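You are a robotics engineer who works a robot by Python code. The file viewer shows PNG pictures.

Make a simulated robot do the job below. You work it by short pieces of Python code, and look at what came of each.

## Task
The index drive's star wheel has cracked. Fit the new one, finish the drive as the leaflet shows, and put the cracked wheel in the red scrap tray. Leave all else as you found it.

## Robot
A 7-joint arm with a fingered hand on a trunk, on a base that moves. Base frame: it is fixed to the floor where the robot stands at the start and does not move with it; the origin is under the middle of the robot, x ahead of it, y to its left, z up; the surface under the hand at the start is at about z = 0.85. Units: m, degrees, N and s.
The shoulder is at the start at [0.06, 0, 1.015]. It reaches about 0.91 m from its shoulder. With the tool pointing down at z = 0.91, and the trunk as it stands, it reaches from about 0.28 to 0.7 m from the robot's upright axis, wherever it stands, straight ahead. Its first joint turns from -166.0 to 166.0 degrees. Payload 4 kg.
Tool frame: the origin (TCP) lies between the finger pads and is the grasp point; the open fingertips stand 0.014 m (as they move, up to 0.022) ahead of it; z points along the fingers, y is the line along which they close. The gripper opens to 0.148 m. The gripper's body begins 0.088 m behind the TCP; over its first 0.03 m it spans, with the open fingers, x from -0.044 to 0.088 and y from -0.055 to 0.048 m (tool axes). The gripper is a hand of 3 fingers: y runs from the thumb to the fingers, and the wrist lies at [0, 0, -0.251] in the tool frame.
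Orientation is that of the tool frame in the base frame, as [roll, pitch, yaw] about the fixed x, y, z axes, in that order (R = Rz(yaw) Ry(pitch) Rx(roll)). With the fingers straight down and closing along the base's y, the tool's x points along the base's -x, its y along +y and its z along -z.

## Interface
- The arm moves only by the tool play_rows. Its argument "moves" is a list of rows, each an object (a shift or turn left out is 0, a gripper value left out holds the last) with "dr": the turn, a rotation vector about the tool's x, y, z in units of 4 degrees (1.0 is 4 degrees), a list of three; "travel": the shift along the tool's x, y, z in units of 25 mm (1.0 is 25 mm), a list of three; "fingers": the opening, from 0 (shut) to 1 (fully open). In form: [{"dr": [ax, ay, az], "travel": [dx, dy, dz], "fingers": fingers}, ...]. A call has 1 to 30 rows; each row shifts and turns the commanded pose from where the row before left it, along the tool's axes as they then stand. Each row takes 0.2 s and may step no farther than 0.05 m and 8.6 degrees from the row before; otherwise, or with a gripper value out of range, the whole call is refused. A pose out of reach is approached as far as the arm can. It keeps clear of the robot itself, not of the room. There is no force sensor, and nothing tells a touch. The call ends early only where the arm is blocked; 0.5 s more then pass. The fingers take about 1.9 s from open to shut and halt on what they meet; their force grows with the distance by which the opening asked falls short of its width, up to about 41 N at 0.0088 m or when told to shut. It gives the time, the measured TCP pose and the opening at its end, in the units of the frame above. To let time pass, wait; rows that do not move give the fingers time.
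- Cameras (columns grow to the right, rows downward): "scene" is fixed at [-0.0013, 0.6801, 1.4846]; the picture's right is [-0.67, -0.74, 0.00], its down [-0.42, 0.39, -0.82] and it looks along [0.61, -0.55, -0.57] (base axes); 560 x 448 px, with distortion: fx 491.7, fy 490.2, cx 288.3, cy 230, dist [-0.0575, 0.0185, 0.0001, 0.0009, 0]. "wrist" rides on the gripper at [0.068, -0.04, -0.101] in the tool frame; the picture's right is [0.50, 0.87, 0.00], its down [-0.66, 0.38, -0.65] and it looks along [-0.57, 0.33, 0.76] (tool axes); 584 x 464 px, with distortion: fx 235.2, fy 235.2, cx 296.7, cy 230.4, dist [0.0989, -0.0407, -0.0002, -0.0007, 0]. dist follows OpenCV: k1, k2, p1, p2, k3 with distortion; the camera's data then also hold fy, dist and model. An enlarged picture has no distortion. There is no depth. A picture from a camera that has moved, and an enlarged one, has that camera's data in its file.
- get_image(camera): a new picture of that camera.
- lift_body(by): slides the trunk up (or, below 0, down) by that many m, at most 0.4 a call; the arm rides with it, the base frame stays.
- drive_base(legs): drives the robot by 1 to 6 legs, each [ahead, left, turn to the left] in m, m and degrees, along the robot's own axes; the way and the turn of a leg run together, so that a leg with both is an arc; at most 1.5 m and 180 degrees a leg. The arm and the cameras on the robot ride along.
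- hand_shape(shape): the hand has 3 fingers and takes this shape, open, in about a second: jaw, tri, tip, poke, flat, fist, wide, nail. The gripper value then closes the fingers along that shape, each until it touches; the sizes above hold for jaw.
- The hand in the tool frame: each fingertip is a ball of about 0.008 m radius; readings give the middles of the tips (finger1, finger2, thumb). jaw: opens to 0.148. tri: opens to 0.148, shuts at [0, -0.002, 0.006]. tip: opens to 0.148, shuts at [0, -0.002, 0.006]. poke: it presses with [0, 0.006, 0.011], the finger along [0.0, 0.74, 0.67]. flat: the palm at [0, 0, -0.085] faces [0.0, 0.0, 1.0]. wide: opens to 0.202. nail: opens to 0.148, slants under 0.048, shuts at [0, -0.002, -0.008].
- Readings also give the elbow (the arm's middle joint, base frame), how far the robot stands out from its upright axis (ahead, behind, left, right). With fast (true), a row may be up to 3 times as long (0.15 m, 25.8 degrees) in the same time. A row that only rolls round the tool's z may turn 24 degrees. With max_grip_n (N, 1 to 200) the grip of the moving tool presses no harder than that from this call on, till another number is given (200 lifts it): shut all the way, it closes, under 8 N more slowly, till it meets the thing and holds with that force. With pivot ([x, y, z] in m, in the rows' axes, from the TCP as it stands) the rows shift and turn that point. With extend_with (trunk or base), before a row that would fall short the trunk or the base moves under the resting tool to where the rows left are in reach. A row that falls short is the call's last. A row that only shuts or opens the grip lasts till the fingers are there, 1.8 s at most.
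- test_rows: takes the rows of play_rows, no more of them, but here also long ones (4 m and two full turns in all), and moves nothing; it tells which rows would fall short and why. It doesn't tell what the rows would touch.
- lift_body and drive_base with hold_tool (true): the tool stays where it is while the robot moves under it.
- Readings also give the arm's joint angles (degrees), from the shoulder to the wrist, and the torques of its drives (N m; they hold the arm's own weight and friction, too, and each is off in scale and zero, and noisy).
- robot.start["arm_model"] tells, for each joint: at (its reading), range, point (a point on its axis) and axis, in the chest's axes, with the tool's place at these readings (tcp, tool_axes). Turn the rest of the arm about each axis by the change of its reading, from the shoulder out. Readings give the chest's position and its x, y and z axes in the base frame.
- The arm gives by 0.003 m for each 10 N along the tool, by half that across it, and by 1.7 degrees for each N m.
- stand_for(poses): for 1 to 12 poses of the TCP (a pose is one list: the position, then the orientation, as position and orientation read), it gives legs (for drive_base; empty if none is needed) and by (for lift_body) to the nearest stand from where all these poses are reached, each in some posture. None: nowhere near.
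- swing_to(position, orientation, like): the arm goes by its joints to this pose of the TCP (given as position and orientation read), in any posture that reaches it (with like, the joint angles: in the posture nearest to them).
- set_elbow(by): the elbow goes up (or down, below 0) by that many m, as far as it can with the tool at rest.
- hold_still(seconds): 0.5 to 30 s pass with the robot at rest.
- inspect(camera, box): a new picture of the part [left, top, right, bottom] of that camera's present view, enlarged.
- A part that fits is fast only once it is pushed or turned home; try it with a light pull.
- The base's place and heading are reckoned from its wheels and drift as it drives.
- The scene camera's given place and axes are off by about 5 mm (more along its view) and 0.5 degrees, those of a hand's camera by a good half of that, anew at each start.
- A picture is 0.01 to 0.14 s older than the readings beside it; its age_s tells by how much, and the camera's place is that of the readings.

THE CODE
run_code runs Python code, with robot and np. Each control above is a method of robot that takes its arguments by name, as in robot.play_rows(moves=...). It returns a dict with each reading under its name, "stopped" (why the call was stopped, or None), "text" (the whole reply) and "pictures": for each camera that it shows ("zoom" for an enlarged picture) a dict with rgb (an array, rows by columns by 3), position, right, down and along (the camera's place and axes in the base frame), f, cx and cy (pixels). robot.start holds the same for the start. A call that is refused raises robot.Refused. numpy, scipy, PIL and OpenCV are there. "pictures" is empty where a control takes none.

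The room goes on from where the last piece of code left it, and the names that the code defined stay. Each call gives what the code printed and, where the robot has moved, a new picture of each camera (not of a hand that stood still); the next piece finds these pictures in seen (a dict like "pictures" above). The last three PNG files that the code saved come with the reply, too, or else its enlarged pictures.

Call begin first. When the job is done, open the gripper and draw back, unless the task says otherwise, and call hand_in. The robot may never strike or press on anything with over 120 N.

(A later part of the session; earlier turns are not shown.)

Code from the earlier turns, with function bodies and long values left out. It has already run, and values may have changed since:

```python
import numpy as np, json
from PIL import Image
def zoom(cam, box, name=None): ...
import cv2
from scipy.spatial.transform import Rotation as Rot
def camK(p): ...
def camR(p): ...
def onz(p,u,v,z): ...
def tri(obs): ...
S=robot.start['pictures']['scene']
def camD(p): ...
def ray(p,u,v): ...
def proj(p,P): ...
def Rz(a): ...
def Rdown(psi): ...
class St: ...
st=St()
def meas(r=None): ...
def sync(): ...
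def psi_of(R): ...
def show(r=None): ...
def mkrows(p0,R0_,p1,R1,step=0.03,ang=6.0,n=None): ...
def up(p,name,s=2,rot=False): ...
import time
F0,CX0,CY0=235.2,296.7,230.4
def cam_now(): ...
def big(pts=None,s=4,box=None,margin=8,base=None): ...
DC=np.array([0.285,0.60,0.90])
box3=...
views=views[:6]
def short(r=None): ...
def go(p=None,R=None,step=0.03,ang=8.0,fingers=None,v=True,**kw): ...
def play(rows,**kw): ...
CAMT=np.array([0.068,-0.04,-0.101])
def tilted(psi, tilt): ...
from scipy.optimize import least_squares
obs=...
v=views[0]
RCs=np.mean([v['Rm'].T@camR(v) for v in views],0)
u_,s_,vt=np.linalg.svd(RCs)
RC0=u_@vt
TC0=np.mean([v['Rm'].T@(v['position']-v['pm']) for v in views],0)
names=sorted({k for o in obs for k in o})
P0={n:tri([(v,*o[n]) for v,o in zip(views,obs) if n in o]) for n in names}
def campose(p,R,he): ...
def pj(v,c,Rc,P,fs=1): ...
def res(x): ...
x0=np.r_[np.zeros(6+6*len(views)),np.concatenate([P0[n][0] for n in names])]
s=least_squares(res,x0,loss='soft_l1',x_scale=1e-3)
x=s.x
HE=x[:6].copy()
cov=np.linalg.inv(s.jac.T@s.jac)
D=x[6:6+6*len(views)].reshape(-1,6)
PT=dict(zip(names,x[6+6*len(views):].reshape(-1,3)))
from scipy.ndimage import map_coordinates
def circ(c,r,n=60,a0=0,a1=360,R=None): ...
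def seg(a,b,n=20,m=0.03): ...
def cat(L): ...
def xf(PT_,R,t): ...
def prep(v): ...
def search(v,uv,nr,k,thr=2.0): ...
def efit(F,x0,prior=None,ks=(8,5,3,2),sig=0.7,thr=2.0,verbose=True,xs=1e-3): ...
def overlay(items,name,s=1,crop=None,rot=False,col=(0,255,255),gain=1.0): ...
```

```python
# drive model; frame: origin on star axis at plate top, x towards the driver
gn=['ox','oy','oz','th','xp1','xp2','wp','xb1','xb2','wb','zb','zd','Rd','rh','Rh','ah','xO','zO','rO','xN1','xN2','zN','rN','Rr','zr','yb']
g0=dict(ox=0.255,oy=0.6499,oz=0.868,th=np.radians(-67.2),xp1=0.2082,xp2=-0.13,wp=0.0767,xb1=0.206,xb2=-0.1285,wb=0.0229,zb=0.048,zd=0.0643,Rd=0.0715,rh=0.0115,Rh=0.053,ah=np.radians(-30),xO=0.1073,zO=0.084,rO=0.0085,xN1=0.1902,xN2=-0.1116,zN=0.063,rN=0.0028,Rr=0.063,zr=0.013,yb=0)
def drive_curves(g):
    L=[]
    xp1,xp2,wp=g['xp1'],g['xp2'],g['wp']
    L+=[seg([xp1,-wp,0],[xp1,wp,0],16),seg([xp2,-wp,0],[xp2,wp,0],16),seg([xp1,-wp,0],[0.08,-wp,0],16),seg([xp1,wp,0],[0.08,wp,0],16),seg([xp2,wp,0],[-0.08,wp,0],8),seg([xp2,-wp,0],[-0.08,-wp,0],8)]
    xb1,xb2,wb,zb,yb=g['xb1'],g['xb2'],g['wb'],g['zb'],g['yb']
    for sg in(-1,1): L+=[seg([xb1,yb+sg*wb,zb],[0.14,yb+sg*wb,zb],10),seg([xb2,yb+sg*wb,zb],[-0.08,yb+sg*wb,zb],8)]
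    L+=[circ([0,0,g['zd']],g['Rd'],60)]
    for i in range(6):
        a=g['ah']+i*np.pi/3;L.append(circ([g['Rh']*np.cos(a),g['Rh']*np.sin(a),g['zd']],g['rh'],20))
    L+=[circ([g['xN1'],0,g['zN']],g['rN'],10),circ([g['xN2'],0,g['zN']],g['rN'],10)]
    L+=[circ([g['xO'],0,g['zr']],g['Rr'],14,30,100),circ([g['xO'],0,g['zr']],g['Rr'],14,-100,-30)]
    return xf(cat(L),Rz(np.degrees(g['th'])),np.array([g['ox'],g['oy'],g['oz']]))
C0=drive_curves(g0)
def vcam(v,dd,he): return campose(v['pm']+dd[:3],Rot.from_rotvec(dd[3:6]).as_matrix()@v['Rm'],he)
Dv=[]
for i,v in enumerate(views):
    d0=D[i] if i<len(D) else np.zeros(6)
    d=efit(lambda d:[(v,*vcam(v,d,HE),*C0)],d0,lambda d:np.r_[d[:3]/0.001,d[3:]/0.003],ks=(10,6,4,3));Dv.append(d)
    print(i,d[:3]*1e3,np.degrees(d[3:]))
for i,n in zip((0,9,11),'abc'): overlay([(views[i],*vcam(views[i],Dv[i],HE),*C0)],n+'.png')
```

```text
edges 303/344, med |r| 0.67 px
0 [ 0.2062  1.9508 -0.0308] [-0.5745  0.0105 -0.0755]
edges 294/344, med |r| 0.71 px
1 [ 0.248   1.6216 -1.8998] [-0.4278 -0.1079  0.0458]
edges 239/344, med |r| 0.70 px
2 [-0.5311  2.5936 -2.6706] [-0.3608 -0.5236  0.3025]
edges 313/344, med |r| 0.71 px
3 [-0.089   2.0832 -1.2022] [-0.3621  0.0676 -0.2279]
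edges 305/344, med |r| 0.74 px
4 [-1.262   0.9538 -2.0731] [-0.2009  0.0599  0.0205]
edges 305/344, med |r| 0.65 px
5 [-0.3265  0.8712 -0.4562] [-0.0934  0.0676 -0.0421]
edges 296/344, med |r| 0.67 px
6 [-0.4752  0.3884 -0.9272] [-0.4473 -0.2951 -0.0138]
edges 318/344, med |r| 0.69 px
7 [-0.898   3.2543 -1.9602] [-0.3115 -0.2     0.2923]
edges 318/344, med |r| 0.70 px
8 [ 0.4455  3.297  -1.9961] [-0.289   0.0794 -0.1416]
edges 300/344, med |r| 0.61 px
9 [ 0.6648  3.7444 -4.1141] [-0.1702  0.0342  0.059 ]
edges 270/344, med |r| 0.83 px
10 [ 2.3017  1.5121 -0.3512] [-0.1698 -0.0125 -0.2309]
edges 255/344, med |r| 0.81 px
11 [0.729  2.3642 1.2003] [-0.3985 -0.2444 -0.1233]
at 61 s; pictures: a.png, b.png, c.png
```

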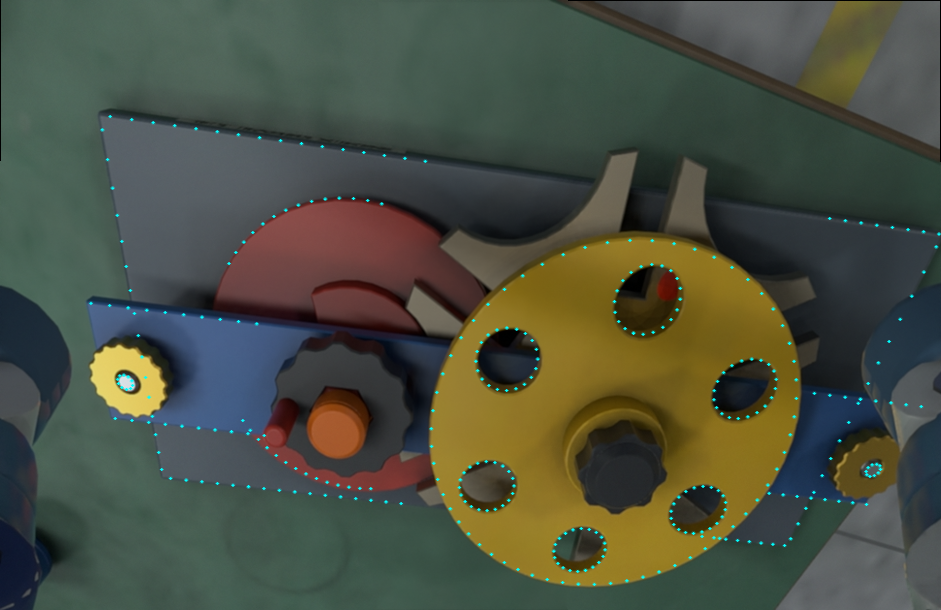

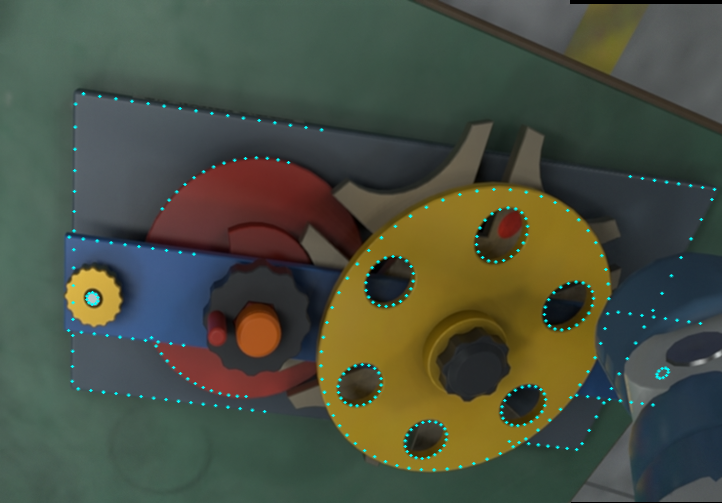

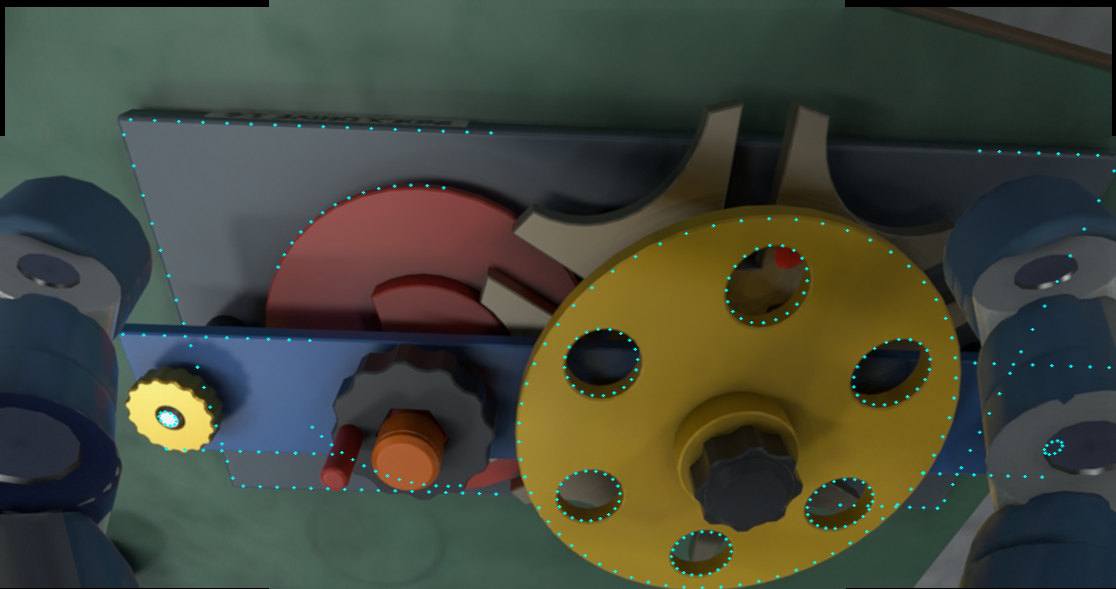

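```python
nv=len(views)
def unp(x): return dict(zip(gn,x[:len(gn)])),x[len(gn):len(gn)+6],x[len(gn)+6:].reshape(-1,6)
def F(x):
    g,he,d=unp(x);C=drive_curves(g)
    return [(v,*vcam(v,dd,he),*C) for v,dd in zip(views,d)]
xg0=np.array([g0[n] for n in gn])
def pr(x):
    g,he,d=unp(x)
    return np.r_[(x[:len(gn)]-xg0)/0.02,he[:3]/0.003,he[3:]/np.radians(0.4),(d[:,:3]/0.0006).ravel(),(d[:,3:]/np.radians(0.12)).ravel()]
t0=time.time()
x=efit(F,np.r_[xg0,HE,np.ravel(Dv)],pr,ks=(5,4,3,3),sig=1.0)
G,HE,Dv=unp(x);print(time.time()-t0)
print({k:round(float(v),4) for k,v in G.items()},np.degrees(G['th']),np.degrees(G['ah']))
print('HE',HE[:3]*1e3,np.degrees(HE[3:]),efit.sd[len(gn):len(gn)+6],efit.sd[:4])
print(np.c_[Dv[:,:3]*1e3,np.degrees(Dv[:,3:])])
it=F(x)
overlay([it[6]],'a.png',1.3)
```

```text
edges 3747/4128, med |r| 0.25 px
26.0688374042511
{'ox': 0.2541, 'oy': 0.6505, 'oz': 0.8653, 'th': -1.171, 'xp1': 0.2129, 'xp2': -0.1341, 'wp': 0.0788, 'xb1': 0.2046, 'xb2': -0.1285, 'wb': 0.0238, 'zb': 0.048, 'zd': 0.0661, 'Rd': 0.0747, 'rh': 0.0123, 'Rh': 0.0538, 'ah': -0.5246, 'xO': 0.1097, 'zO': 0.084, 'rO': 0.0085, 'xN1': 0.1941, 'xN2': -0.1145, 'zN': 0.0648, 'rN': 0.0031, 'Rr': 0.0646, 'zr': 0.0165, 'yb': 0.0001} -67.0926511941688 -30.054872588911927
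HE [ 1.1607 -0.6495 -4.5855] [ 0.0474 -0.3746  0.2619] [0.0004 0.0004 0.0013 0.0007 0.0007 0.0025] [0.0003 0.0003 0.0011 0.0024]
[[-0.2954 -0.9013  0.6686 -0.1142 -0.0533  0.0111]
 [-0.3958 -0.6869 -0.0463 -0.0153 -0.0559  0.0957]
 [ 0.4236  0.031  -0.0302  0.0854 -0.2717  0.3138]
 [-0.3505  0.3152 -0.0556 -0.1865 -0.0222 -0.183 ]
 [-0.5319 -0.4036 -0.0021 -0.1482  0.0995 -0.03  ]
 [ 0.2762  0.8331  0.263  -0.104   0.2157 -0.072 ]
 [ 1.003  -1.2011  0.181  -0.1792 -0.0529 -0.0465]
 [ 0.4106  0.7307 -0.4394 -0.013  -0.0143  0.222 ]
 [-1.2494 -0.002  -0.619  -0.1474  0.2059 -0.1085]
 [ 0.3243  0.5149 -0.9922 -0.0075 -0.0761  0.0022]
 [-0.1558  0.5462  0.8275  0.0564  0.0639 -0.1777]
 [ 0.546   0.2265  0.2481 -0.0543 -0.2032  0.0509]]
at 61 s; pictures: a.png
```

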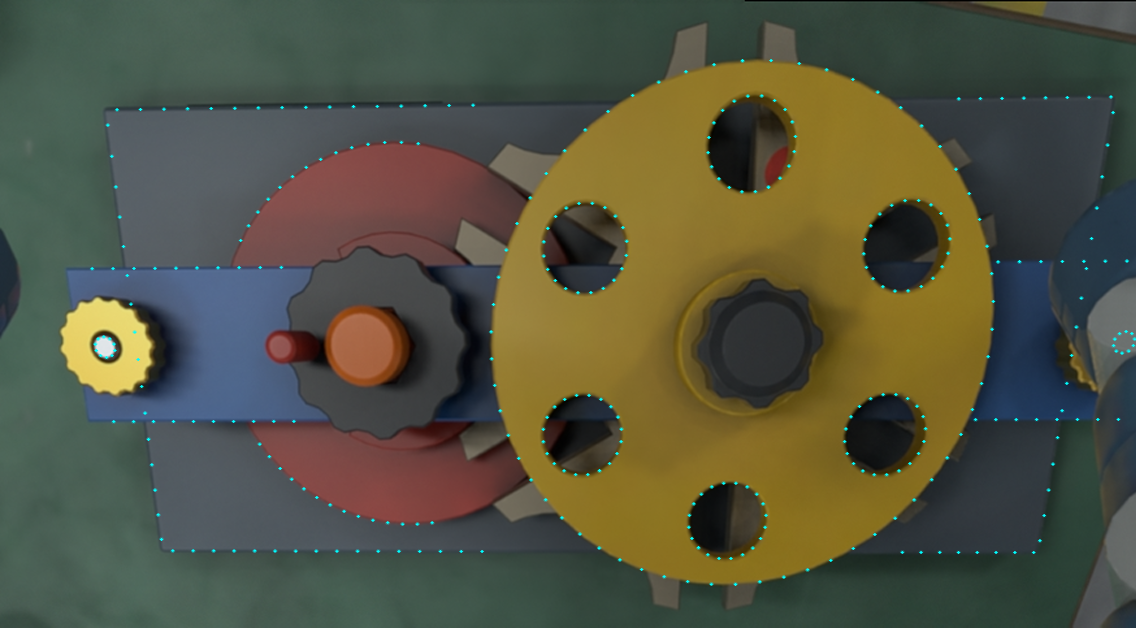

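```python
CAMS=[vcam(v,d,HE) for v,d in zip(views,Dv)]
def DW(p,g=None):
    g=g or G
    return np.array(p,float)@Rz(np.degrees(g['th'])).T+np.array([g['ox'],g['oy'],g['oz']])
def WD(p,g=None):
    g=g or G
    return (np.array(p,float)-np.array([g['ox'],g['oy'],g['oz']]))@Rz(np.degrees(g['th']))
def lobed(c,r,amp,n,ph,N=72):
    a=np.linspace(0,2*np.pi,N,endpoint=False)
    def f(a):
        rr=r-amp*(1-np.cos(n*(a-ph)))/2; return np.c_[rr*np.cos(a),rr*np.sin(a),0*a]
    T=f(a+1e-3)-f(a);return f(a)+np.array(c),T/np.linalg.norm(T,axis=1)[:,None]
def fitcirc(xc,z,r,ks=(5,3,2),vs=None):
    vs=vs or range(len(views))
    x=efit(lambda x:[(views[i],*CAMS[i],*circ(DW(x[:3]),x[3],40)) for i in vs],[xc,0,z,r],ks=ks);print(x);return x
print('hub');hub=fitcirc(0,0.078,0.0195)
print('orange');org=fitcirc(0.11,0.0855,0.0105)
print('K');kk=fitcirc(0,0.096,0.0115)
print('knob');kn=fitcirc(0.11,0.068,0.0255)
print('nut');nt=fitcirc(0.194,0.064,0.0145)
print('handle');hd=fitcirc(0.13,0.096,0.0035)
v=views[11];c=CAMS[11]
def ruler(xc,r,zs,c):
    # marks on the camera-facing side
    d=WD(c[0])-[xc,0,0];a=np.degrees(np.arctan2(d[1],d[0]))+np.degrees(G['th'])
    return np.vstack([circ(DW([xc,0,z]),r,9,a-40,a+40)[0] for z in zs])
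L=[circ(DW(q[:3]),q[3],40)[0] for q in(hub,org,kk,kn,nt,hd)]
uv=pj(v,*c,DW([0,0,0.08]))[0];overlay([(v,*c,np.vstack(L))],'a.png',4,[uv[0]-130,uv[1]-110,uv[0]+130,uv[1]+100],True,gain=1.6)
uv=pj(v,*c,DW([0.145,0,0.06]))[0];overlay([(v,*c,np.vstack(L))],'b.png',3,[uv[0]-200,uv[1]-120,uv[0]+200,uv[1]+120],True,gain=1.6)
```

```text
hub
edges 366/480, med |r| 0.51 px
[ 0.0004 -0.0001  0.0796  0.0195]
orange
edges 473/480, med |r| 0.18 px
[ 0.1095 -0.0001  0.0864  0.011 ]
K
edges 390/480, med |r| 0.25 px
[-0.0001 -0.0001  0.1001  0.0107]
knob
edges 338/480, med |r| 0.71 px
[0.1098 0.     0.0697 0.0263]
nut
edges 422/480, med |r| 0.55 px
[ 0.1942 -0.0001  0.0634  0.014 ]
handle
edges 453/480, med |r| 0.28 px
[ 0.1305 -0.0001  0.0959  0.0043]
at 61 s; pictures: a.png, b.png
```

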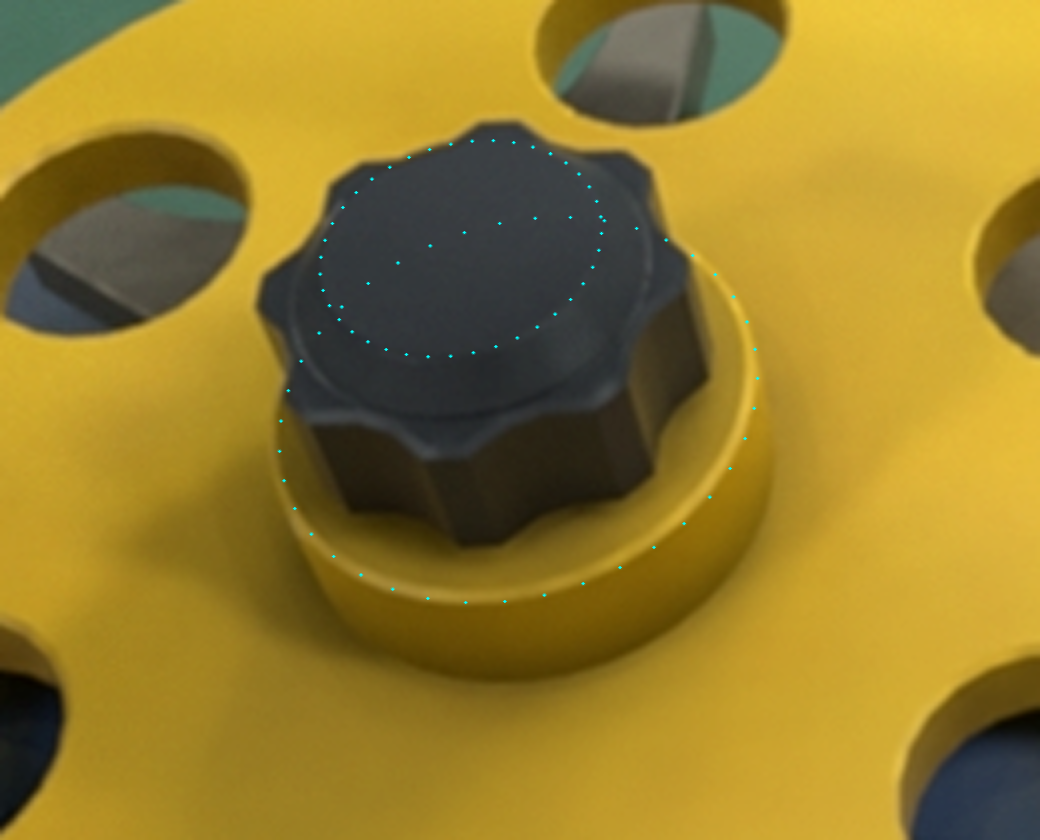

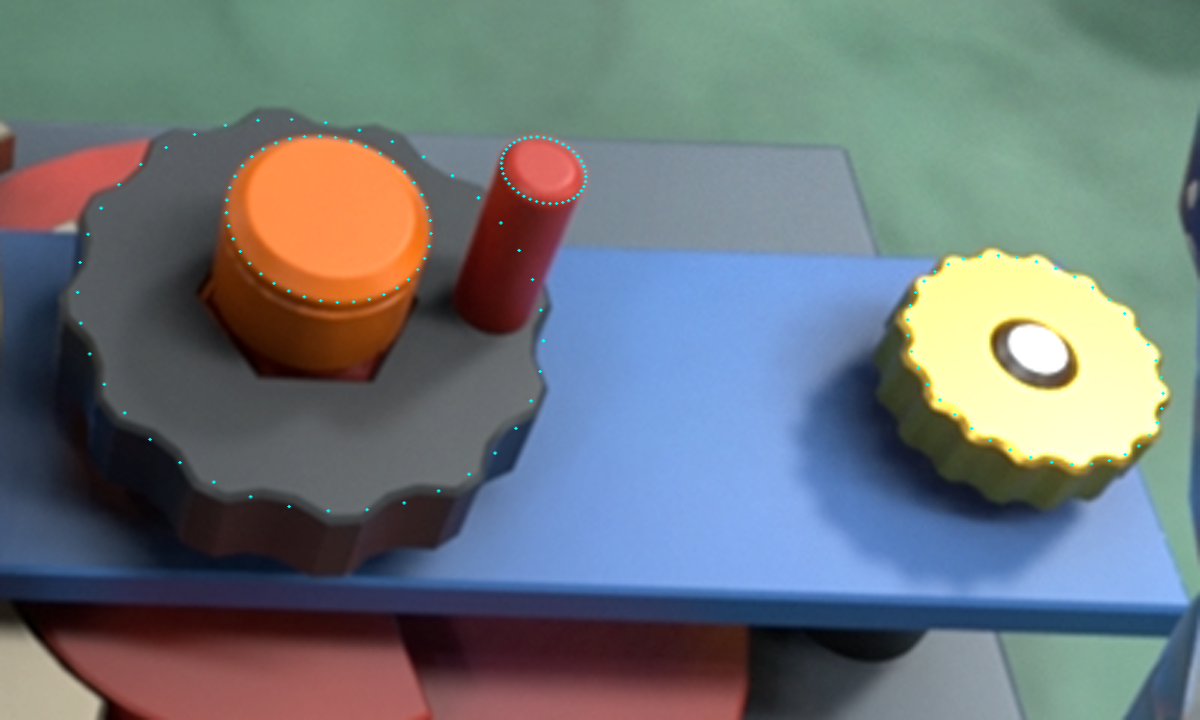

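```python
def fitlob(xc,z,r,amp,n,vs=None):
    vs=vs or range(len(views));best=None
    for ph in np.arange(0,1,0.25)*2*np.pi/n:
        sc=0
        for i in vs:
            P,T=lobed(DW([xc,0,z]),r,amp,n,ph,n*8);v=views[i];uv=pj(v,*CAMS[i],P);d=pj(v,*CAMS[i],P+T*1e-4)-uv;d/=np.linalg.norm(d,axis=1)[:,None]
            off,ok=search(v,uv,np.c_[-d[:,1],d[:,0]],4); sc+=np.sum(ok*np.exp(-(off-np.median(off))**2/2))
        if best is None or sc>best[0]: best=(sc,ph)
    x=efit(lambda x:[(views[i],*CAMS[i],*lobed(DW(x[:3]),x[3],x[4],n,x[5],n*8)) for i in vs],[xc,0,z,r,amp,best[1]],ks=(4,3,2,2));print(x,np.degrees(x[5]));return x
Kl=fitlob(0,0.0955,0.0165,0.0022,8); Nl=fitlob(0.194,0.0634,0.0146,0.001,16); N2l=fitlob(-0.1145,0.0634,0.0146,0.001,16,[0,1,3,4,5,7]); knl=fitlob(0.11,0.0697,0.0275,0.002,12)
def hz(v,c,u,w,xy,r):
    o=c[0];d=c[1]@np.array([(u-v['cx'])/v['f'],(w-v['cy'])/v['f'],1]);q=o[:2]-xy[:2]
    A=d[:2]@d[:2];B=2*q@d[:2];C=q@q-r*r;t=(-B-np.sqrt(B*B-4*A*C))/(2*A);return (o+t*d)[2]
v=views[11];c=CAMS[11]
uv=pj(v,*c,DW([0,0,0.08]))[0];o=np.array([int(uv[0]-130),int(uv[1]-110)]);f=lambda a,b:o+(np.array([1039-a,839-b])+0.5)/4-0.5
print('K lobe top/bot',hz(v,c,*f(455,458),DW([0,0,0]),Kl[3])-G['oz'],hz(v,c,*f(482,545),DW([0,0,0]),Kl[3])-G['oz'],'hub bot',hz(v,c,*f(510,680),DW([0,0,0]),0.0195)-G['oz'])
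uv=pj(v,*c,DW([0.145,0,0.06]))[0];o=np.array([int(uv[0]-200),int(uv[1]-120)]);f=lambda a,b:o+(np.array([1199-a,719-b])+0.5)/3-0.5
print('knob top/bot',hz(v,c,*f(340,523),DW([.11,0,0]),knl[3])-G['oz'],hz(v,c,*f(328,574),DW([.11,0,0]),knl[3])-G['oz'],'orange bot',hz(v,c,*f(310,372),DW([.11,0,0]),0.011)-G['oz'])
print('nut top/bot',hz(v,c,*f(1025,467),DW([.194,0,0]),Nl[3])-G['oz'],hz(v,c,*f(995,503),DW([.194,0,0]),Nl[3])-G['oz'])
def onzc(v,c,u,w,z):
    o=c[0];d=c[1]@np.array([(u-v['cx'])/v['f'],(w-v['cy'])/v['f'],1]);return o+d*(z-o[2])/d[2]
def ony(v,c,u,w,y):
    o=WD(c[0]);d=Rz(np.degrees(G['th'])).T@c[1]@np.array([(u-v['cx'])/v['f'],(w-v['cy'])/v['f'],1]);return o+d*(y-o[1])/d[1]
print('bridge side',ony(v,c,*f(900,597),-G['wb']),ony(v,c,*f(900,624),-G['wb']))
print('plate side',ony(v,c,300,124,-G['wp']),ony(v,c,300,114,-G['wp']))
print('dial side',hz(v,c,780,218,DW([0,0,0]),G['Rd'])-G['oz'],hz(v,c,780,205,DW([0,0,0]),G['Rd'])-G['oz'])
overlay([(views[6],*CAMS[6],np.vstack([lobed(DW(q[:3]),q[3],q[4],n,q[5],n*8)[0] for q,n in((Kl,8),(Nl,16),(knl,12))]))],'a.png',2,[20,150,680,380])
```

```text
edges 758/768, med |r| 0.23 px
[-0.0001 -0.      0.0952  0.0169  0.0021  0.4959] 28.4132315563362
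edges 1369/1536, med |r| 0.26 px
[ 0.1941 -0.0001  0.0636  0.0143  0.0008  0.0557] 3.1932414927802695
edges 733/768, med |r| 0.25 px
[-0.1146  0.0001  0.0626  0.0149  0.0009  0.0551] 3.1550671843180638
edges 1100/1152, med |r| 0.41 px
[ 0.1096 -0.0001  0.0703  0.0278  0.0022 -0.059 ] -3.379030449807875
K lobe top/bot 0.09553277733022647 0.08354100654479146 hub bot 0.06719140013810887
knob top/bot 0.06999150063245407 0.05823249222208482 orange bot 0.07228581691253755
nut top/bot 0.06167298026527557 0.053258446599061315
bridge side [ 0.1775 -0.0238  0.0495] [ 0.1799 -0.0238  0.0427]
plate side [ 0.1511 -0.0788  0.0003] [ 0.1551 -0.0788 -0.0152]
dial side 0.06950989594906343 0.057643904534864454
at 61 s; pictures: a.png
```

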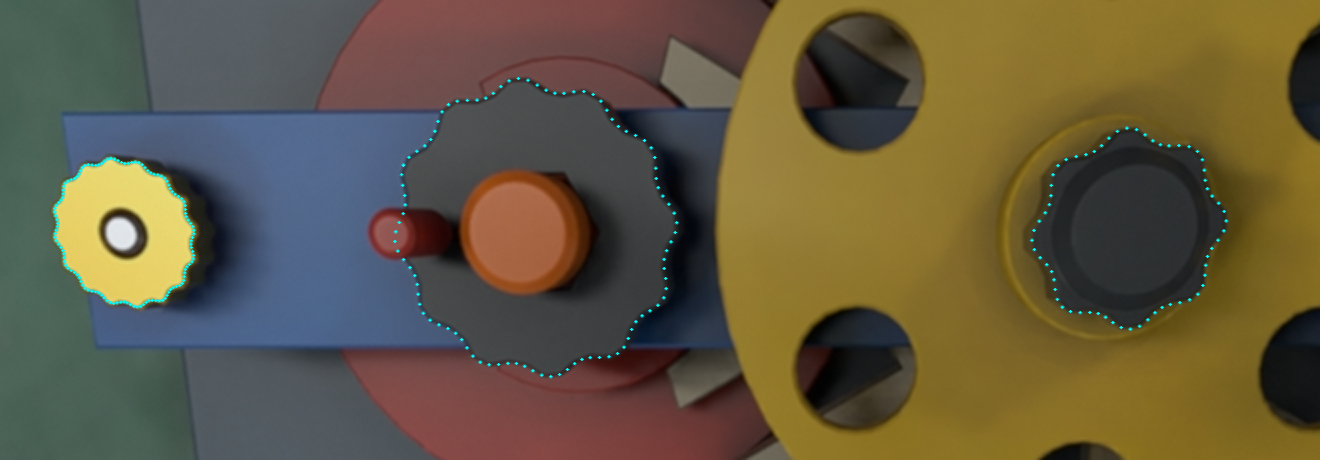

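```python
def grip(f,n=1,**kw):
    r=robot.play_rows(moves=[{'fingers':float(f)}]*n,**kw);st.r=r;return r
go([0.40,0.42,1.05],-30)
FT={}
for f in [0.6,0.45,0.35,0.25,0.2,0.15,0.1,0.0]:
    r=grip(f);FT[f]=np.array(r['fingertips']);print(f,r['grip_width'],r['fingertips'],r['time'])
grip(0.22)
w=cam_now();up(zoom('wrist',[200,110,400,300]),'a.png',1.7)
uv=proj(S,st.p)[0];up(zoom('scene',[uv[0]-70,uv[1]-90,uv[0]+70,uv[1]+30]),'b.png',1.7)
```

```text
t 62.7 p [0.4024 0.4173 1.0504] psi -29.8 z [ 0.0013 -0.0048 -1.    ] err mm [ 2.4 -2.7  0.4] w 0.1478 stop None
0.6 0.0894 [[0.0448, 0.0264, 0.0062], [-0.0445, 0.0256, 0.0061], [0.0001, -0.0531, 0.0054]] 64.4
0.45 0.0637 [[0.0325, 0.0189, 0.0056], [-0.0327, 0.0196, 0.0052], [0.0005, -0.0403, 0.0064]] 65.5
0.35 0.0522 [[0.029, 0.0159, 0.0049], [-0.0287, 0.0155, 0.0058], [0.0001, -0.0335, 0.0063]] 66.7
0.25 0.0321 [[0.0154, 0.0091, 0.0033], [-0.0148, 0.009, 0.0035], [0.0, -0.0193, 0.0041]] 67.7
0.2 0.0282 [[0.0154, 0.0098, 0.004], [-0.015, 0.0092, 0.0044], [0.0001, -0.0197, 0.0047]] 68.5
0.15 0.0203 [[0.0138, 0.0081, 0.005], [-0.0128, 0.0083, 0.0052], [0.0002, -0.0167, 0.0043]] 69.3
0.1 0.0148 [[0.0109, 0.0067, 0.0045], [-0.0115, 0.0062, 0.005], [0.0007, -0.0133, 0.0056]] 70.4
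0.0 0.0 [[0.0049, 0.0034, 0.0062], [-0.0052, 0.0026, 0.006], [-0.0002, -0.0054, 0.0062]] 71.5
at 73 s; pictures: scene, wrist, a.png, b.png
```

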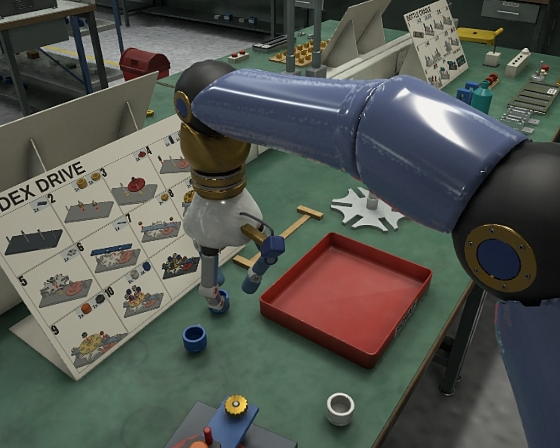

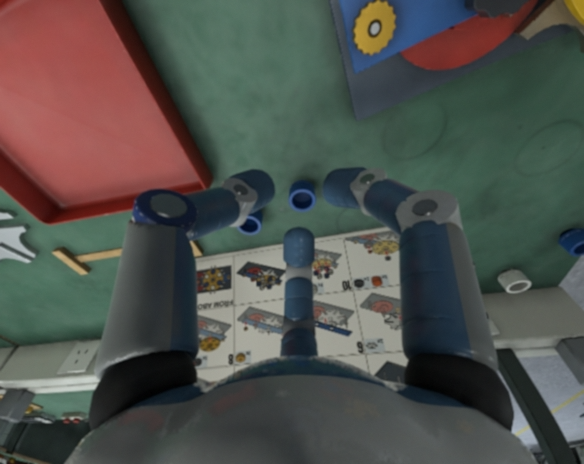

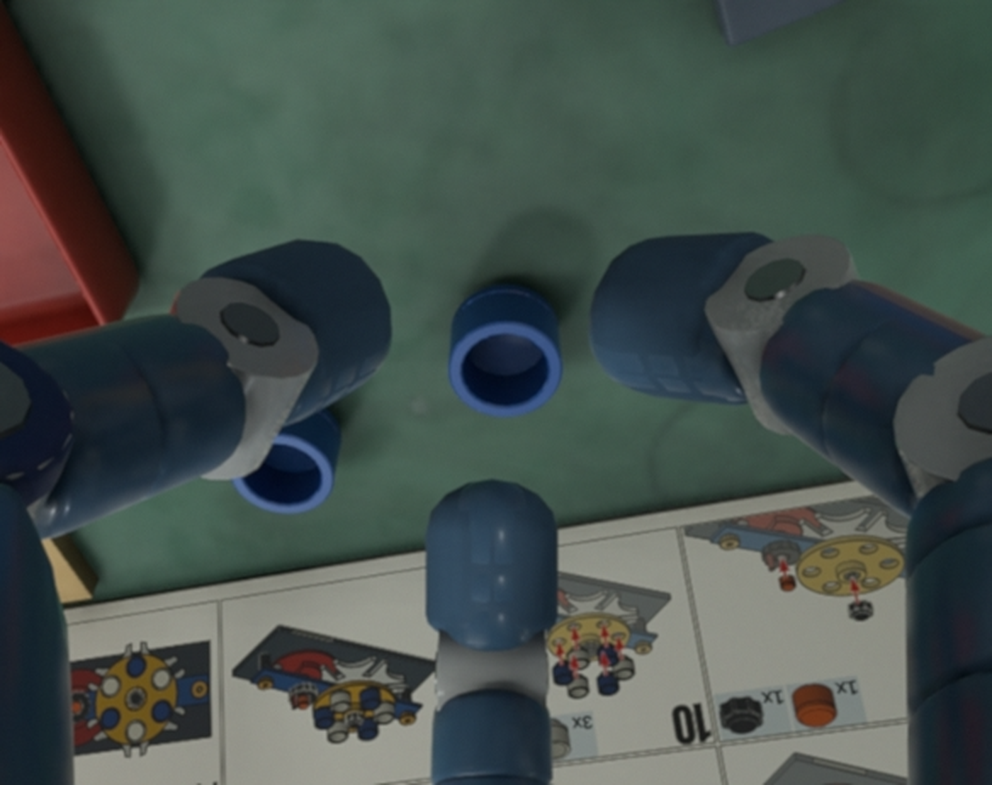

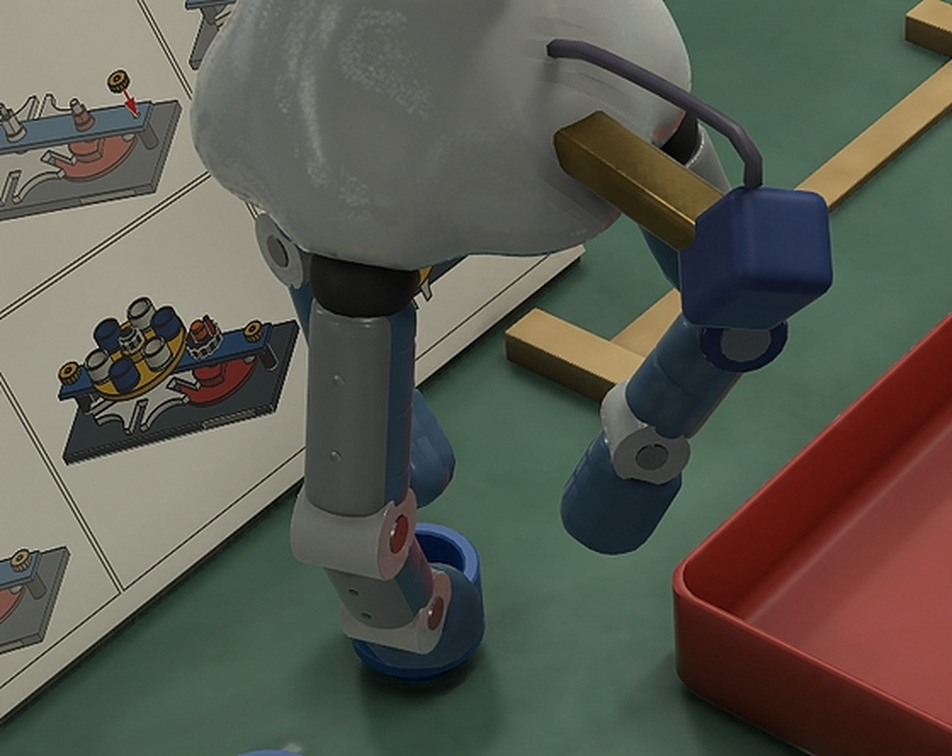

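```python
def hold(s=0.5):
    st.r=robot.hold_still(seconds=s);return st.r
def tipinfo(r=None):
    r=r or st.r;t=np.array(r['fingertips']);return 'w %.4f r %s z %s'%(r['grip_width'],np.round(np.hypot(t[:,0],t[:,1])*1e3,1),np.round(t[:,2]*1e3,1))
ims=[]
for sh in['jaw','tri','tip']:
    st.r=robot.hand_shape(shape=sh)
    for f in [0.45,0.3,0.25,0.2,0.1]:
        grip(f);a=tipinfo();hold();print(sh,f,a,'|',tipinfo())
        if f==0.2:
            ims.append(zoom('scene',[uv[0]-60,uv[1]-80,uv[0]+60,uv[1]+16])['rgb'])
Image.fromarray(np.hstack(ims)).save('a.png')
st.r=robot.hand_shape(shape='jaw')
```

```text
jaw 0.45 w 0.0668 r [40.7 39.9 41.7] z [5.8 5.3 5.7] | w 0.0672 r [40.5 41.2 41.7] z [6.  6.4 5.7]
jaw 0.3 w 0.0433 r [29.7 28.9 29.6] z [6.1 5.8 6.7] | w 0.0435 r [29.9 30.4 29.6] z [5.8 6.3 6.7]
jaw 0.25 w 0.0356 r [23.3 23.8 23.6] z [5.  5.6 4.8] | w 0.0368 r [26.  26.2 25.8] z [5.6 6.2 6.1]
jaw 0.2 w 0.0266 r [19.6 20.5 21.3] z [6.1 6.1 6.3] | w 0.0281 r [22.5 22.1 21.7] z [6.1 6.2 6. ]
jaw 0.1 w 0.0152 r [10.9 10.5 12.1] z [4.1 3.9 3.8] | w 0.0150 r [15.  14.9 15.1] z [5.8 6.4 5.2]
tri 0.45 w 0.0660 r [40.  41.2 41.2] z [6.3 6.7 5.8] | w 0.0661 r [41.5 41.5 41.2] z [6.1 6.4 5.8]
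tri 0.3 w 0.0461 r [29.2 30.2 29.8] z [4.8 5.2 6.2] | w 0.0461 r [29.2 30.2 29.8] z [4.8 5.2 6.2]
tri 0.25 w 0.0337 r [18.4 18.1 21.4] z [3.3 2.8 4. ] | w 0.0366 r [27.1 27.  27. ] z [5.9 6.1 5.9]
tri 0.2 w 0.0274 r [14.7 15.6 16.7] z [2.7 3.4 3.7] | w 0.0311 r [22.6 23.1 22.7] z [5.3 6.4 6.3]
tri 0.1 w 0.0156 r [14.  14.  15.7] z [5.  5.4 4.9] | w 0.0157 r [14.8 15.1 14.5] z [4.8 5.7 6.6]
tip 0.45 w 0.0652 r [37.9 37.8 40.8] z [5.1 6.1 5.9] | w 0.0662 r [41.9 41.  42.5] z [6.7 6.8 5.3]
tip 0.3 w 0.0393 r [25.8 25.3 27.6] z [4.8 4.5 6.3] | w 0.0426 r [29.6 29.7 30.6] z [6.1 7.2 6.4]
tip 0.25 w 0.0375 r [25.6 25.1 25.7] z [4.5 4.7 5.1] | w 0.0379 r [25.7 26.9 25.8] z [5.9 4.7 6.1]
tip 0.2 w 0.0271 r [16.8 16.  18.7] z [4.1 4.2 5.1] | w 0.0288 r [23.2 22.7 23.4] z [5.8 5.9 6.6]
tip 0.1 w 0.0144 r [11.3 13.1 13.1] z [4.9 4.9 4.7] | w 0.0144 r [14.7 15.7 14.9] z [5.4 6.7 5.8]
at 103 s; pictures: scene, wrist, a.png
```

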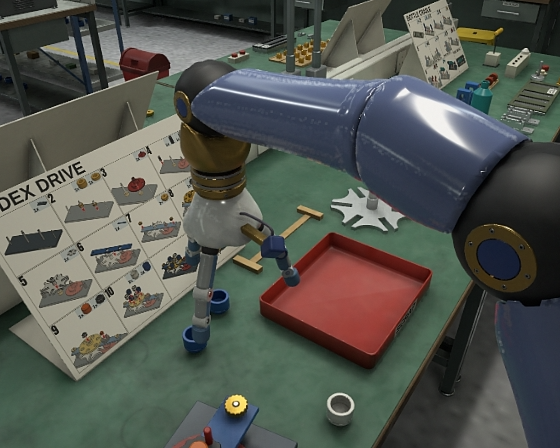

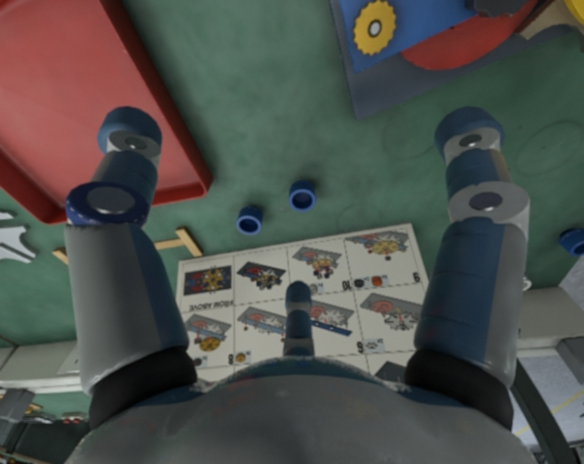

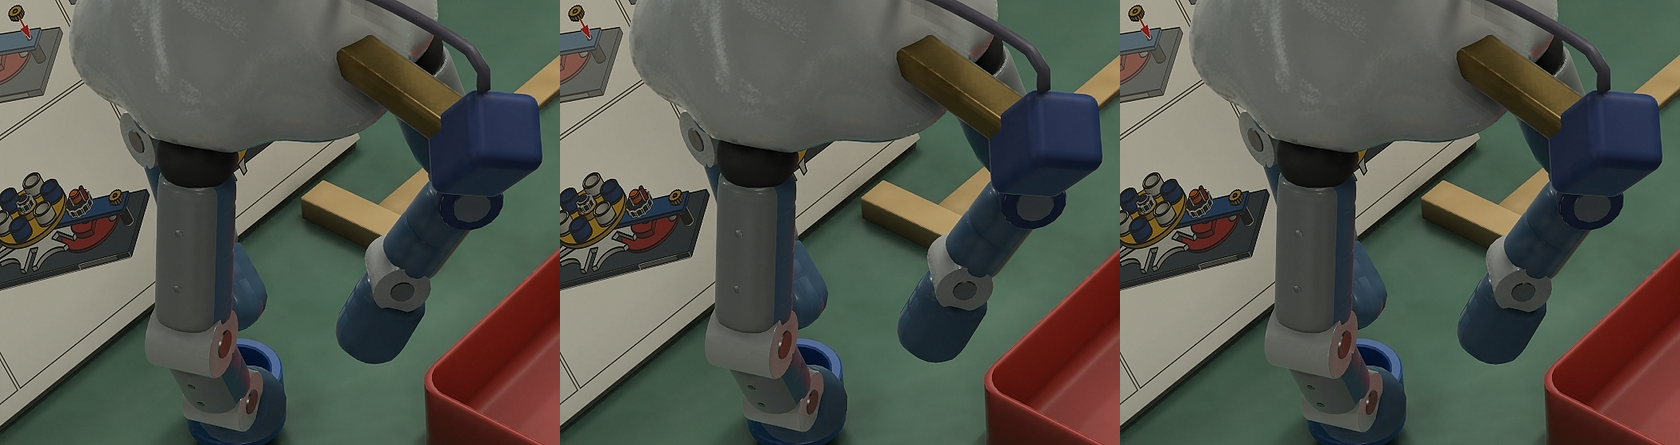

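```python
AM=robot.start['arm_model']
def fk(q):
    R=np.eye(3);t=np.zeros(3);ax=[];pt=[]
    for a,p,q0,qi in zip(AM['axis'],AM['point'],AM['at'],q):
        a=R@np.array(a);p=R@np.array(p)+t;ax.append(a);pt.append(p)
        Ri=Rot.from_rotvec(a/np.linalg.norm(a)*np.radians(qi-q0)).as_matrix();R=Ri@R;t=Ri@(t-p)+p
    tcp=R@np.array(AM['tcp'])+t
    J=np.array([np.r_[np.cross(a,tcp-p),a] for a,p in zip(ax,pt)]).T
    return tcp,J
def tq(r=None): return np.array((r or st.r)['joint torques'],float)
def force(t0,r=None):
    """outside force on the tool (chest axes), from the change of torques"""
    r=r or st.r;_,J=fk(r['joint angles'])
    return -np.linalg.lstsq(J[:3].T,tq(r)-t0,rcond=None)[0]
grip(0.3)
go([0.40,0.38,0.95],-30);go([0.40,0.38,0.875],-30);go([0.40,0.38,0.872]);t0=tq()
for z in np.arange(0.871,0.857,-0.001):
    go([0.40,0.38,z],v=False);Fz=force(t0)
    print('%.4f'%z,meas()[0],np.round(Fz,1),tq(),tipinfo())
    if Fz[2]>9: break
go([0.40,0.38,0.90])
```

```text
t 106.4 p [0.4036 0.3764 0.9512] psi -29.8 z [ 0.003  -0.0017 -1.    ] err mm [ 3.6 -3.6  1.2] w 0.0438 stop None
t 107.4 p [0.4015 0.3771 0.8782] psi -29.8 z [ 0.0022 -0.0032 -1.    ] err mm [ 1.5 -2.9  3.2] w 0.0438 stop None
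t 107.9 p [0.4021 0.378  0.8745] psi -29.8 z [ 0.0022 -0.0032 -1.    ] err mm [ 2.1 -2.   2.5] w 0.0438 stop None
0.8710 [0.4026 0.3763 0.8739] [-0.4  0.1  2.2] [  0.02 -13.15  -0.01  -5.49   0.08  -0.09   0.  ] w 0.0438 r [30.3 29.3 30.2] z [5.9 6.1 6.1]
0.8700 [0.4027 0.3763 0.8735] [-0.3  0.   2.2] [ -0.05 -13.13  -0.01  -5.39   0.12  -0.11   0.01] w 0.0438 r [30.3 29.3 30.2] z [5.9 6.1 6.1]
0.8690 [0.4017 0.3775 0.8703] [-0.2  0.   1.5] [ -0.06 -13.44  -0.05  -5.58   0.09  -0.06  -0.01] w 0.0438 r [30.3 29.3 30.2] z [5.9 6.1 6.1]
0.8680 [0.4017 0.3781 0.8688] [-0.3  0.2  1.7] [ -0.01 -13.35  -0.1   -5.56   0.08  -0.07   0.  ] w 0.0438 r [30.3 29.3 30.2] z [5.9 6.1 6.1]
0.8670 [0.4017 0.3784 0.8688] [-1.1  0.6  2.3] [  0.4  -13.05  -0.1   -5.96   0.09   0.05  -0.05] w 0.0438 r [30.3 29.3 30.2] z [5.9 6.1 6.1]
0.8660 [0.401  0.3785 0.8684] [0.  0.  1.3] [  0.01 -13.55   0.04  -5.47   0.08  -0.07  -0.01] w 0.0438 r [30.3 29.3 30.2] z [5.9 6.1 6.1]
0.8650 [0.401  0.3778 0.8663] [-0.1 -0.   1.3] [  0.02 -13.56   0.07  -5.55   0.1   -0.06   0.01] w 0.0438 r [30.3 29.3 30.2] z [5.9 6.1 6.1]
0.8640 [0.4011 0.3774 0.8656] [-0.2 -0.   1.6] [ -0.1  -13.43   0.    -5.52   0.1   -0.07  -0.01] w 0.0438 r [30.3 29.3 30.2] z [5.9 6.1 6.1]
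0.8630 [0.4011 0.3776 0.8652] [-0.7  0.4  4. ] [  0.47 -12.36   0.2   -5.07   0.11  -0.22  -0.02] w 0.0438 r [30.3 29.3 30.2] z [5.9 6.1 6.1]
0.8620 [0.4018 0.3778 0.8644] [ 0.4 -0.2  5.2] [ -0.24 -11.63   0.01  -4.18   0.08  -0.01   0.02] w 0.0450 r [29.2 29.3 30.2] z [4.7 6.1 6.1]
0.8610 [0.4016 0.3779 0.8645] [-1.2  0.1  6.2] [ -0.05 -11.28   0.07  -4.79   0.08  -0.17  -0.01] w 0.0457 r [29.2 31.1 30.2] z [4.7 6.1 6.1]
0.8600 [0.4016 0.3777 0.8649] [-1.1  0.1 10.6] [ 0.17 -9.23  0.35 -3.44  0.11 -0.27 -0.02] w 0.0442 r [30.2 31.9 30.2] z [6.1 5.8 6.1]
t 114.5 p [0.4019 0.3783 0.9027] psi -29.8 z [ 0.0052 -0.005  -1.    ] err mm [ 1.9 -1.7  2.7] w 0.0445 stop None
at 114 s; pictures: scene, wrist
```

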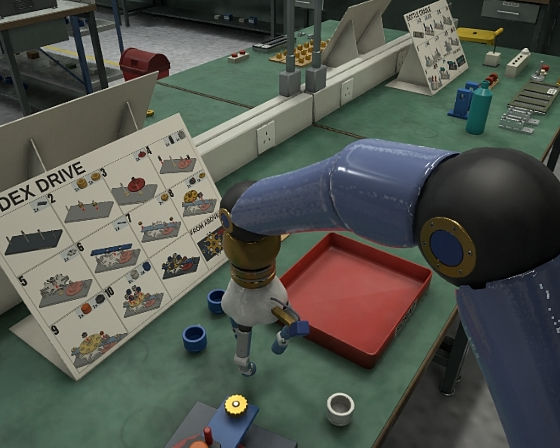

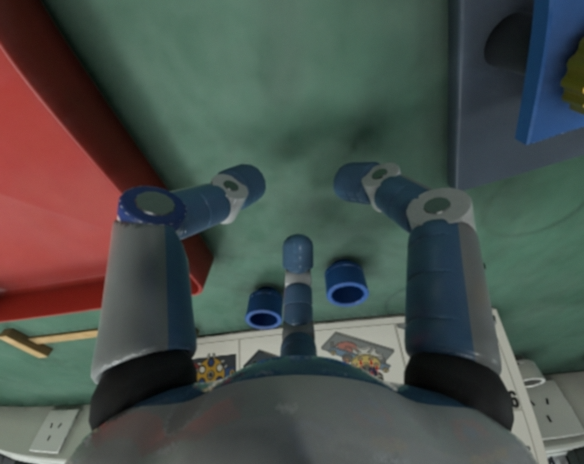

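```python
ZT=0.851
def capsule_d(uv,a,b):
    a=np.array(a,float);b=np.array(b,float);t=np.clip(((uv-a)@(b-a))/max(1e-9,(b-a)@(b-a)),0,1);return np.linalg.norm(uv-a-t[:,None]*(b-a),axis=1),t
TC=TC0+HE[:3];RC=Rot.from_rotvec(HE[3:]).as_matrix()@RC0
def handmask(v):
    H_,W_=v['rgb'].shape[:2];ys,xs=np.mgrid[0:H_:4,0:W_:4]
    n=np.c_[(xs.ravel()-v['cx'])/v['f'],(ys.ravel()-v['cy'])/v['f']];r2=(n**2).sum(1)
    uv=n*(1+0.0989*r2-0.0407*r2**2)[:,None]*F0+[CX0,CY0]
    m=uv[:,1]>350
    T=v['tips'];q=(T-TC)@RC;tp=q[:,:2]/q[:,2:]*F0+[CX0,CY0];rad=0.0105/q[:,2]*F0+3
    for i,k in((2,-1),(0,1)):
        f=(np.hypot(*T[i,:2])-0.008)/0.074;kn=[297+k*(122+68*f),205]
        d,t=capsule_d(uv,[297+k*165,400],kn);m|=d<58-14*t
        d,t=capsule_d(uv,kn,tp[i]);m|=d<40+(rad[i]-40)*t
    d,t=capsule_d(uv,[298,360],tp[1]);m|=d<rad[1]+1
    return cv2.resize(m.reshape(xs.shape).astype(np.uint8),(W_,H_),interpolation=cv2.INTER_NEAREST)>0
def look(box=(100,0,500,310),s=2,pts=None,mask=True,margin=8):
    v=big(pts,s=s,margin=margin) if pts is not None else big(box=list(box),s=s,base=1)
    prep(v)
    if mask: v['ok'][handmask(v)]=0
    return v
def maskcyl(v,c,Rc,ctr,r,z0,z1):
    P=np.vstack([circ([ctr[0],ctr[1],z],r,24)[0] for z in(z0,z1)]);uv=pj(v,c,Rc,P)
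    cv2.fillConvexPoly(v['ok'],cv2.convexHull(uv.astype(np.int32)),0)
st.on=dict(bridge=True,dial=True,knob=True,star=True)
def stage_curves(g=None):
    g=g or G;L=[];xp1,xp2,wp=g['xp1'],g['xp2'],g['wp']
    L+=[seg([xp1,-wp,0],[xp1,wp,0],30),seg([xp2,-wp,0],[xp2,wp,0],30),seg([xp1,-wp,0],[xp2,-wp,0],70),seg([xp1,wp,0],[xp2,wp,0],70)]
    L+=[circ([g['xO'],0,g['zr']],g['Rr'],70)]
    L+=[circ([g['xN1'],0,g['zN']],g['rN'],12),circ([g['xN2'],0,g['zN']],g['rN'],12)]
    if st.on['bridge']:
        for sg in(-1,1): L+=[seg([0.209,sg*g['wb'],g['zb']],[-0.13,sg*g['wb'],g['zb']],60)]
    if st.on['dial']:
        L+=[circ([0,0,g['zd']],g['Rd'],90)]
        for i in range(6):
            a=g['ah']+i*np.pi/3;L.append(circ([g['Rh']*np.cos(a),g['Rh']*np.sin(a),g['zd']],g['rh'],24))
    return cat(L)
def visible(P,cd):
    # P, cd in drive frame; hide points behind dial, bridge, knob, star
    ok=np.ones(len(P),bool)
    def at(z):
        t=(z-P[:,2])/(cd[2]-P[:,2]);return P+(cd-P)*t[:,None],P[:,2]<z-0.004
    if st.on['dial']:
        for z in(0.058,0.066):
            q,b=at(z);ok&=~(b&(np.hypot(q[:,0],q[:,1])<0.077))
    if st.on['bridge']:
        for z in(0.043,0.049):
            q,b=at(z);ok&=~(b&(P[:,2]<0.04)&(np.abs(q[:,1])<0.026)&(q[:,0]>-0.135)&(q[:,0]<0.214))
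    if st.on['knob']:
        for z in(0.058,0.07):
            q,b=at(z);ok&=~(b&(np.hypot(q[:,0]-0.11,q[:,1])<0.03))
    if st.on['star']:
        q,b=at(0.026);ok&=~(b&(np.hypot(q[:,0],q[:,1])<0.092))
    return ok
def toW(C,g=None):
    g=g or G;return xf(C,Rz(np.degrees(g['th'])),np.array([g['ox'],g['oy'],g['oz']]))
def locate(v,sp=0.0012,sr=0.15,ks=(8,5,3,2),name=None,extra=None,d0=None,held=None):
    C=stage_curves()
    if extra is not None: C=cat([C,extra])
    d0=np.zeros(6) if d0 is None else d0
    c,Rc=vcam(v,d0,HE);ok=visible(C[0],WD(c));C=toW((C[0][ok],C[1][ok]))
    fr=((C[0]-c)@Rc)[:,2]>0.03;C=(C[0][fr],C[1][fr])
    if held is not None: maskcyl(v,c,Rc,v['pm'],held[0],v['pm'][2]+held[1],v['pm'][2]+held[2])
    d=efit(lambda d:[(v,*vcam(v,d,HE),*C)],d0,lambda d:np.r_[d[:3]/sp,d[3:]/np.radians(sr)],ks=ks,sig=1.0)
    v['d']=d;v['cam']=vcam(v,d,HE);v['p']=v['pm']+d[:3];v['R']=Rot.from_rotvec(d[3:]).as_matrix()@v['Rm']
    print('seen-read mm',np.round(d[:3]*1e3,2),np.round(np.degrees(d[3:]),2),'sd',np.round(efit.sd[:3]*1e3,2),'| seen-cmd',np.round((v['p']-st.p)*1e3,2),np.round(np.degrees(Rot.from_matrix(v['R']@st.R.T).as_rotvec()),2))
    if name:
        uv=pj(v,*v['cam'],C[0]).astype(int);H_,W_=v['ok'].shape;k=(uv[:,0]>=0)&(uv[:,0]<W_)&(uv[:,1]>=0)&(uv[:,1]<H_);k[k]=v['ok'][uv[k,1],uv[k,0]]>0
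        overlay([(v,*v['cam'],C[0][k])],name,gain=1.3)
    return v
def adopt(v): st.p,st.R=v['p'].copy(),v['R'].copy()
def fopen(d): return d/0.148
st.p=st.p+np.array([1.7,-2.2,2.0])*1e-3
go([0.40,0.40,1.03])
KP=DW([0,0,0.089]);print(KP)
grip(0.36)
go(KP+[0,0,0.06],-150);hold()
print(st.r['joint angles'])
v=locate(look(),name='a.png')
```

```text
t 115.9 p [0.3992 0.4003 1.032 ] psi -29.8 z [ 0.0067 -0.0059 -1.    ] err mm [-0.8  0.3  2. ] w 0.0447 stop None
[0.2541 0.6505 0.9543]
t 120.0 p [0.2557 0.6495 1.0122] psi -149.8 z [ 0.0044 -0.0075 -1.    ] err mm [ 1.6 -1.  -2.1] w 0.0539 stop None
[-38.5, 10.5, -3.3, 99.6, 0.3, 70.0, 95.4]
edges 315/439, med |r| 0.28 px
seen-read mm [ 0.07 -0.86  1.03] [ 0.02  0.06 -0.  ] sd [0.11 0.1  0.1 ] | seen-cmd [ 1.75 -2.04 -1.06] [-0.33 -0.14  0.3 ]
at 120 s; pictures: scene, wrist, a.png
```

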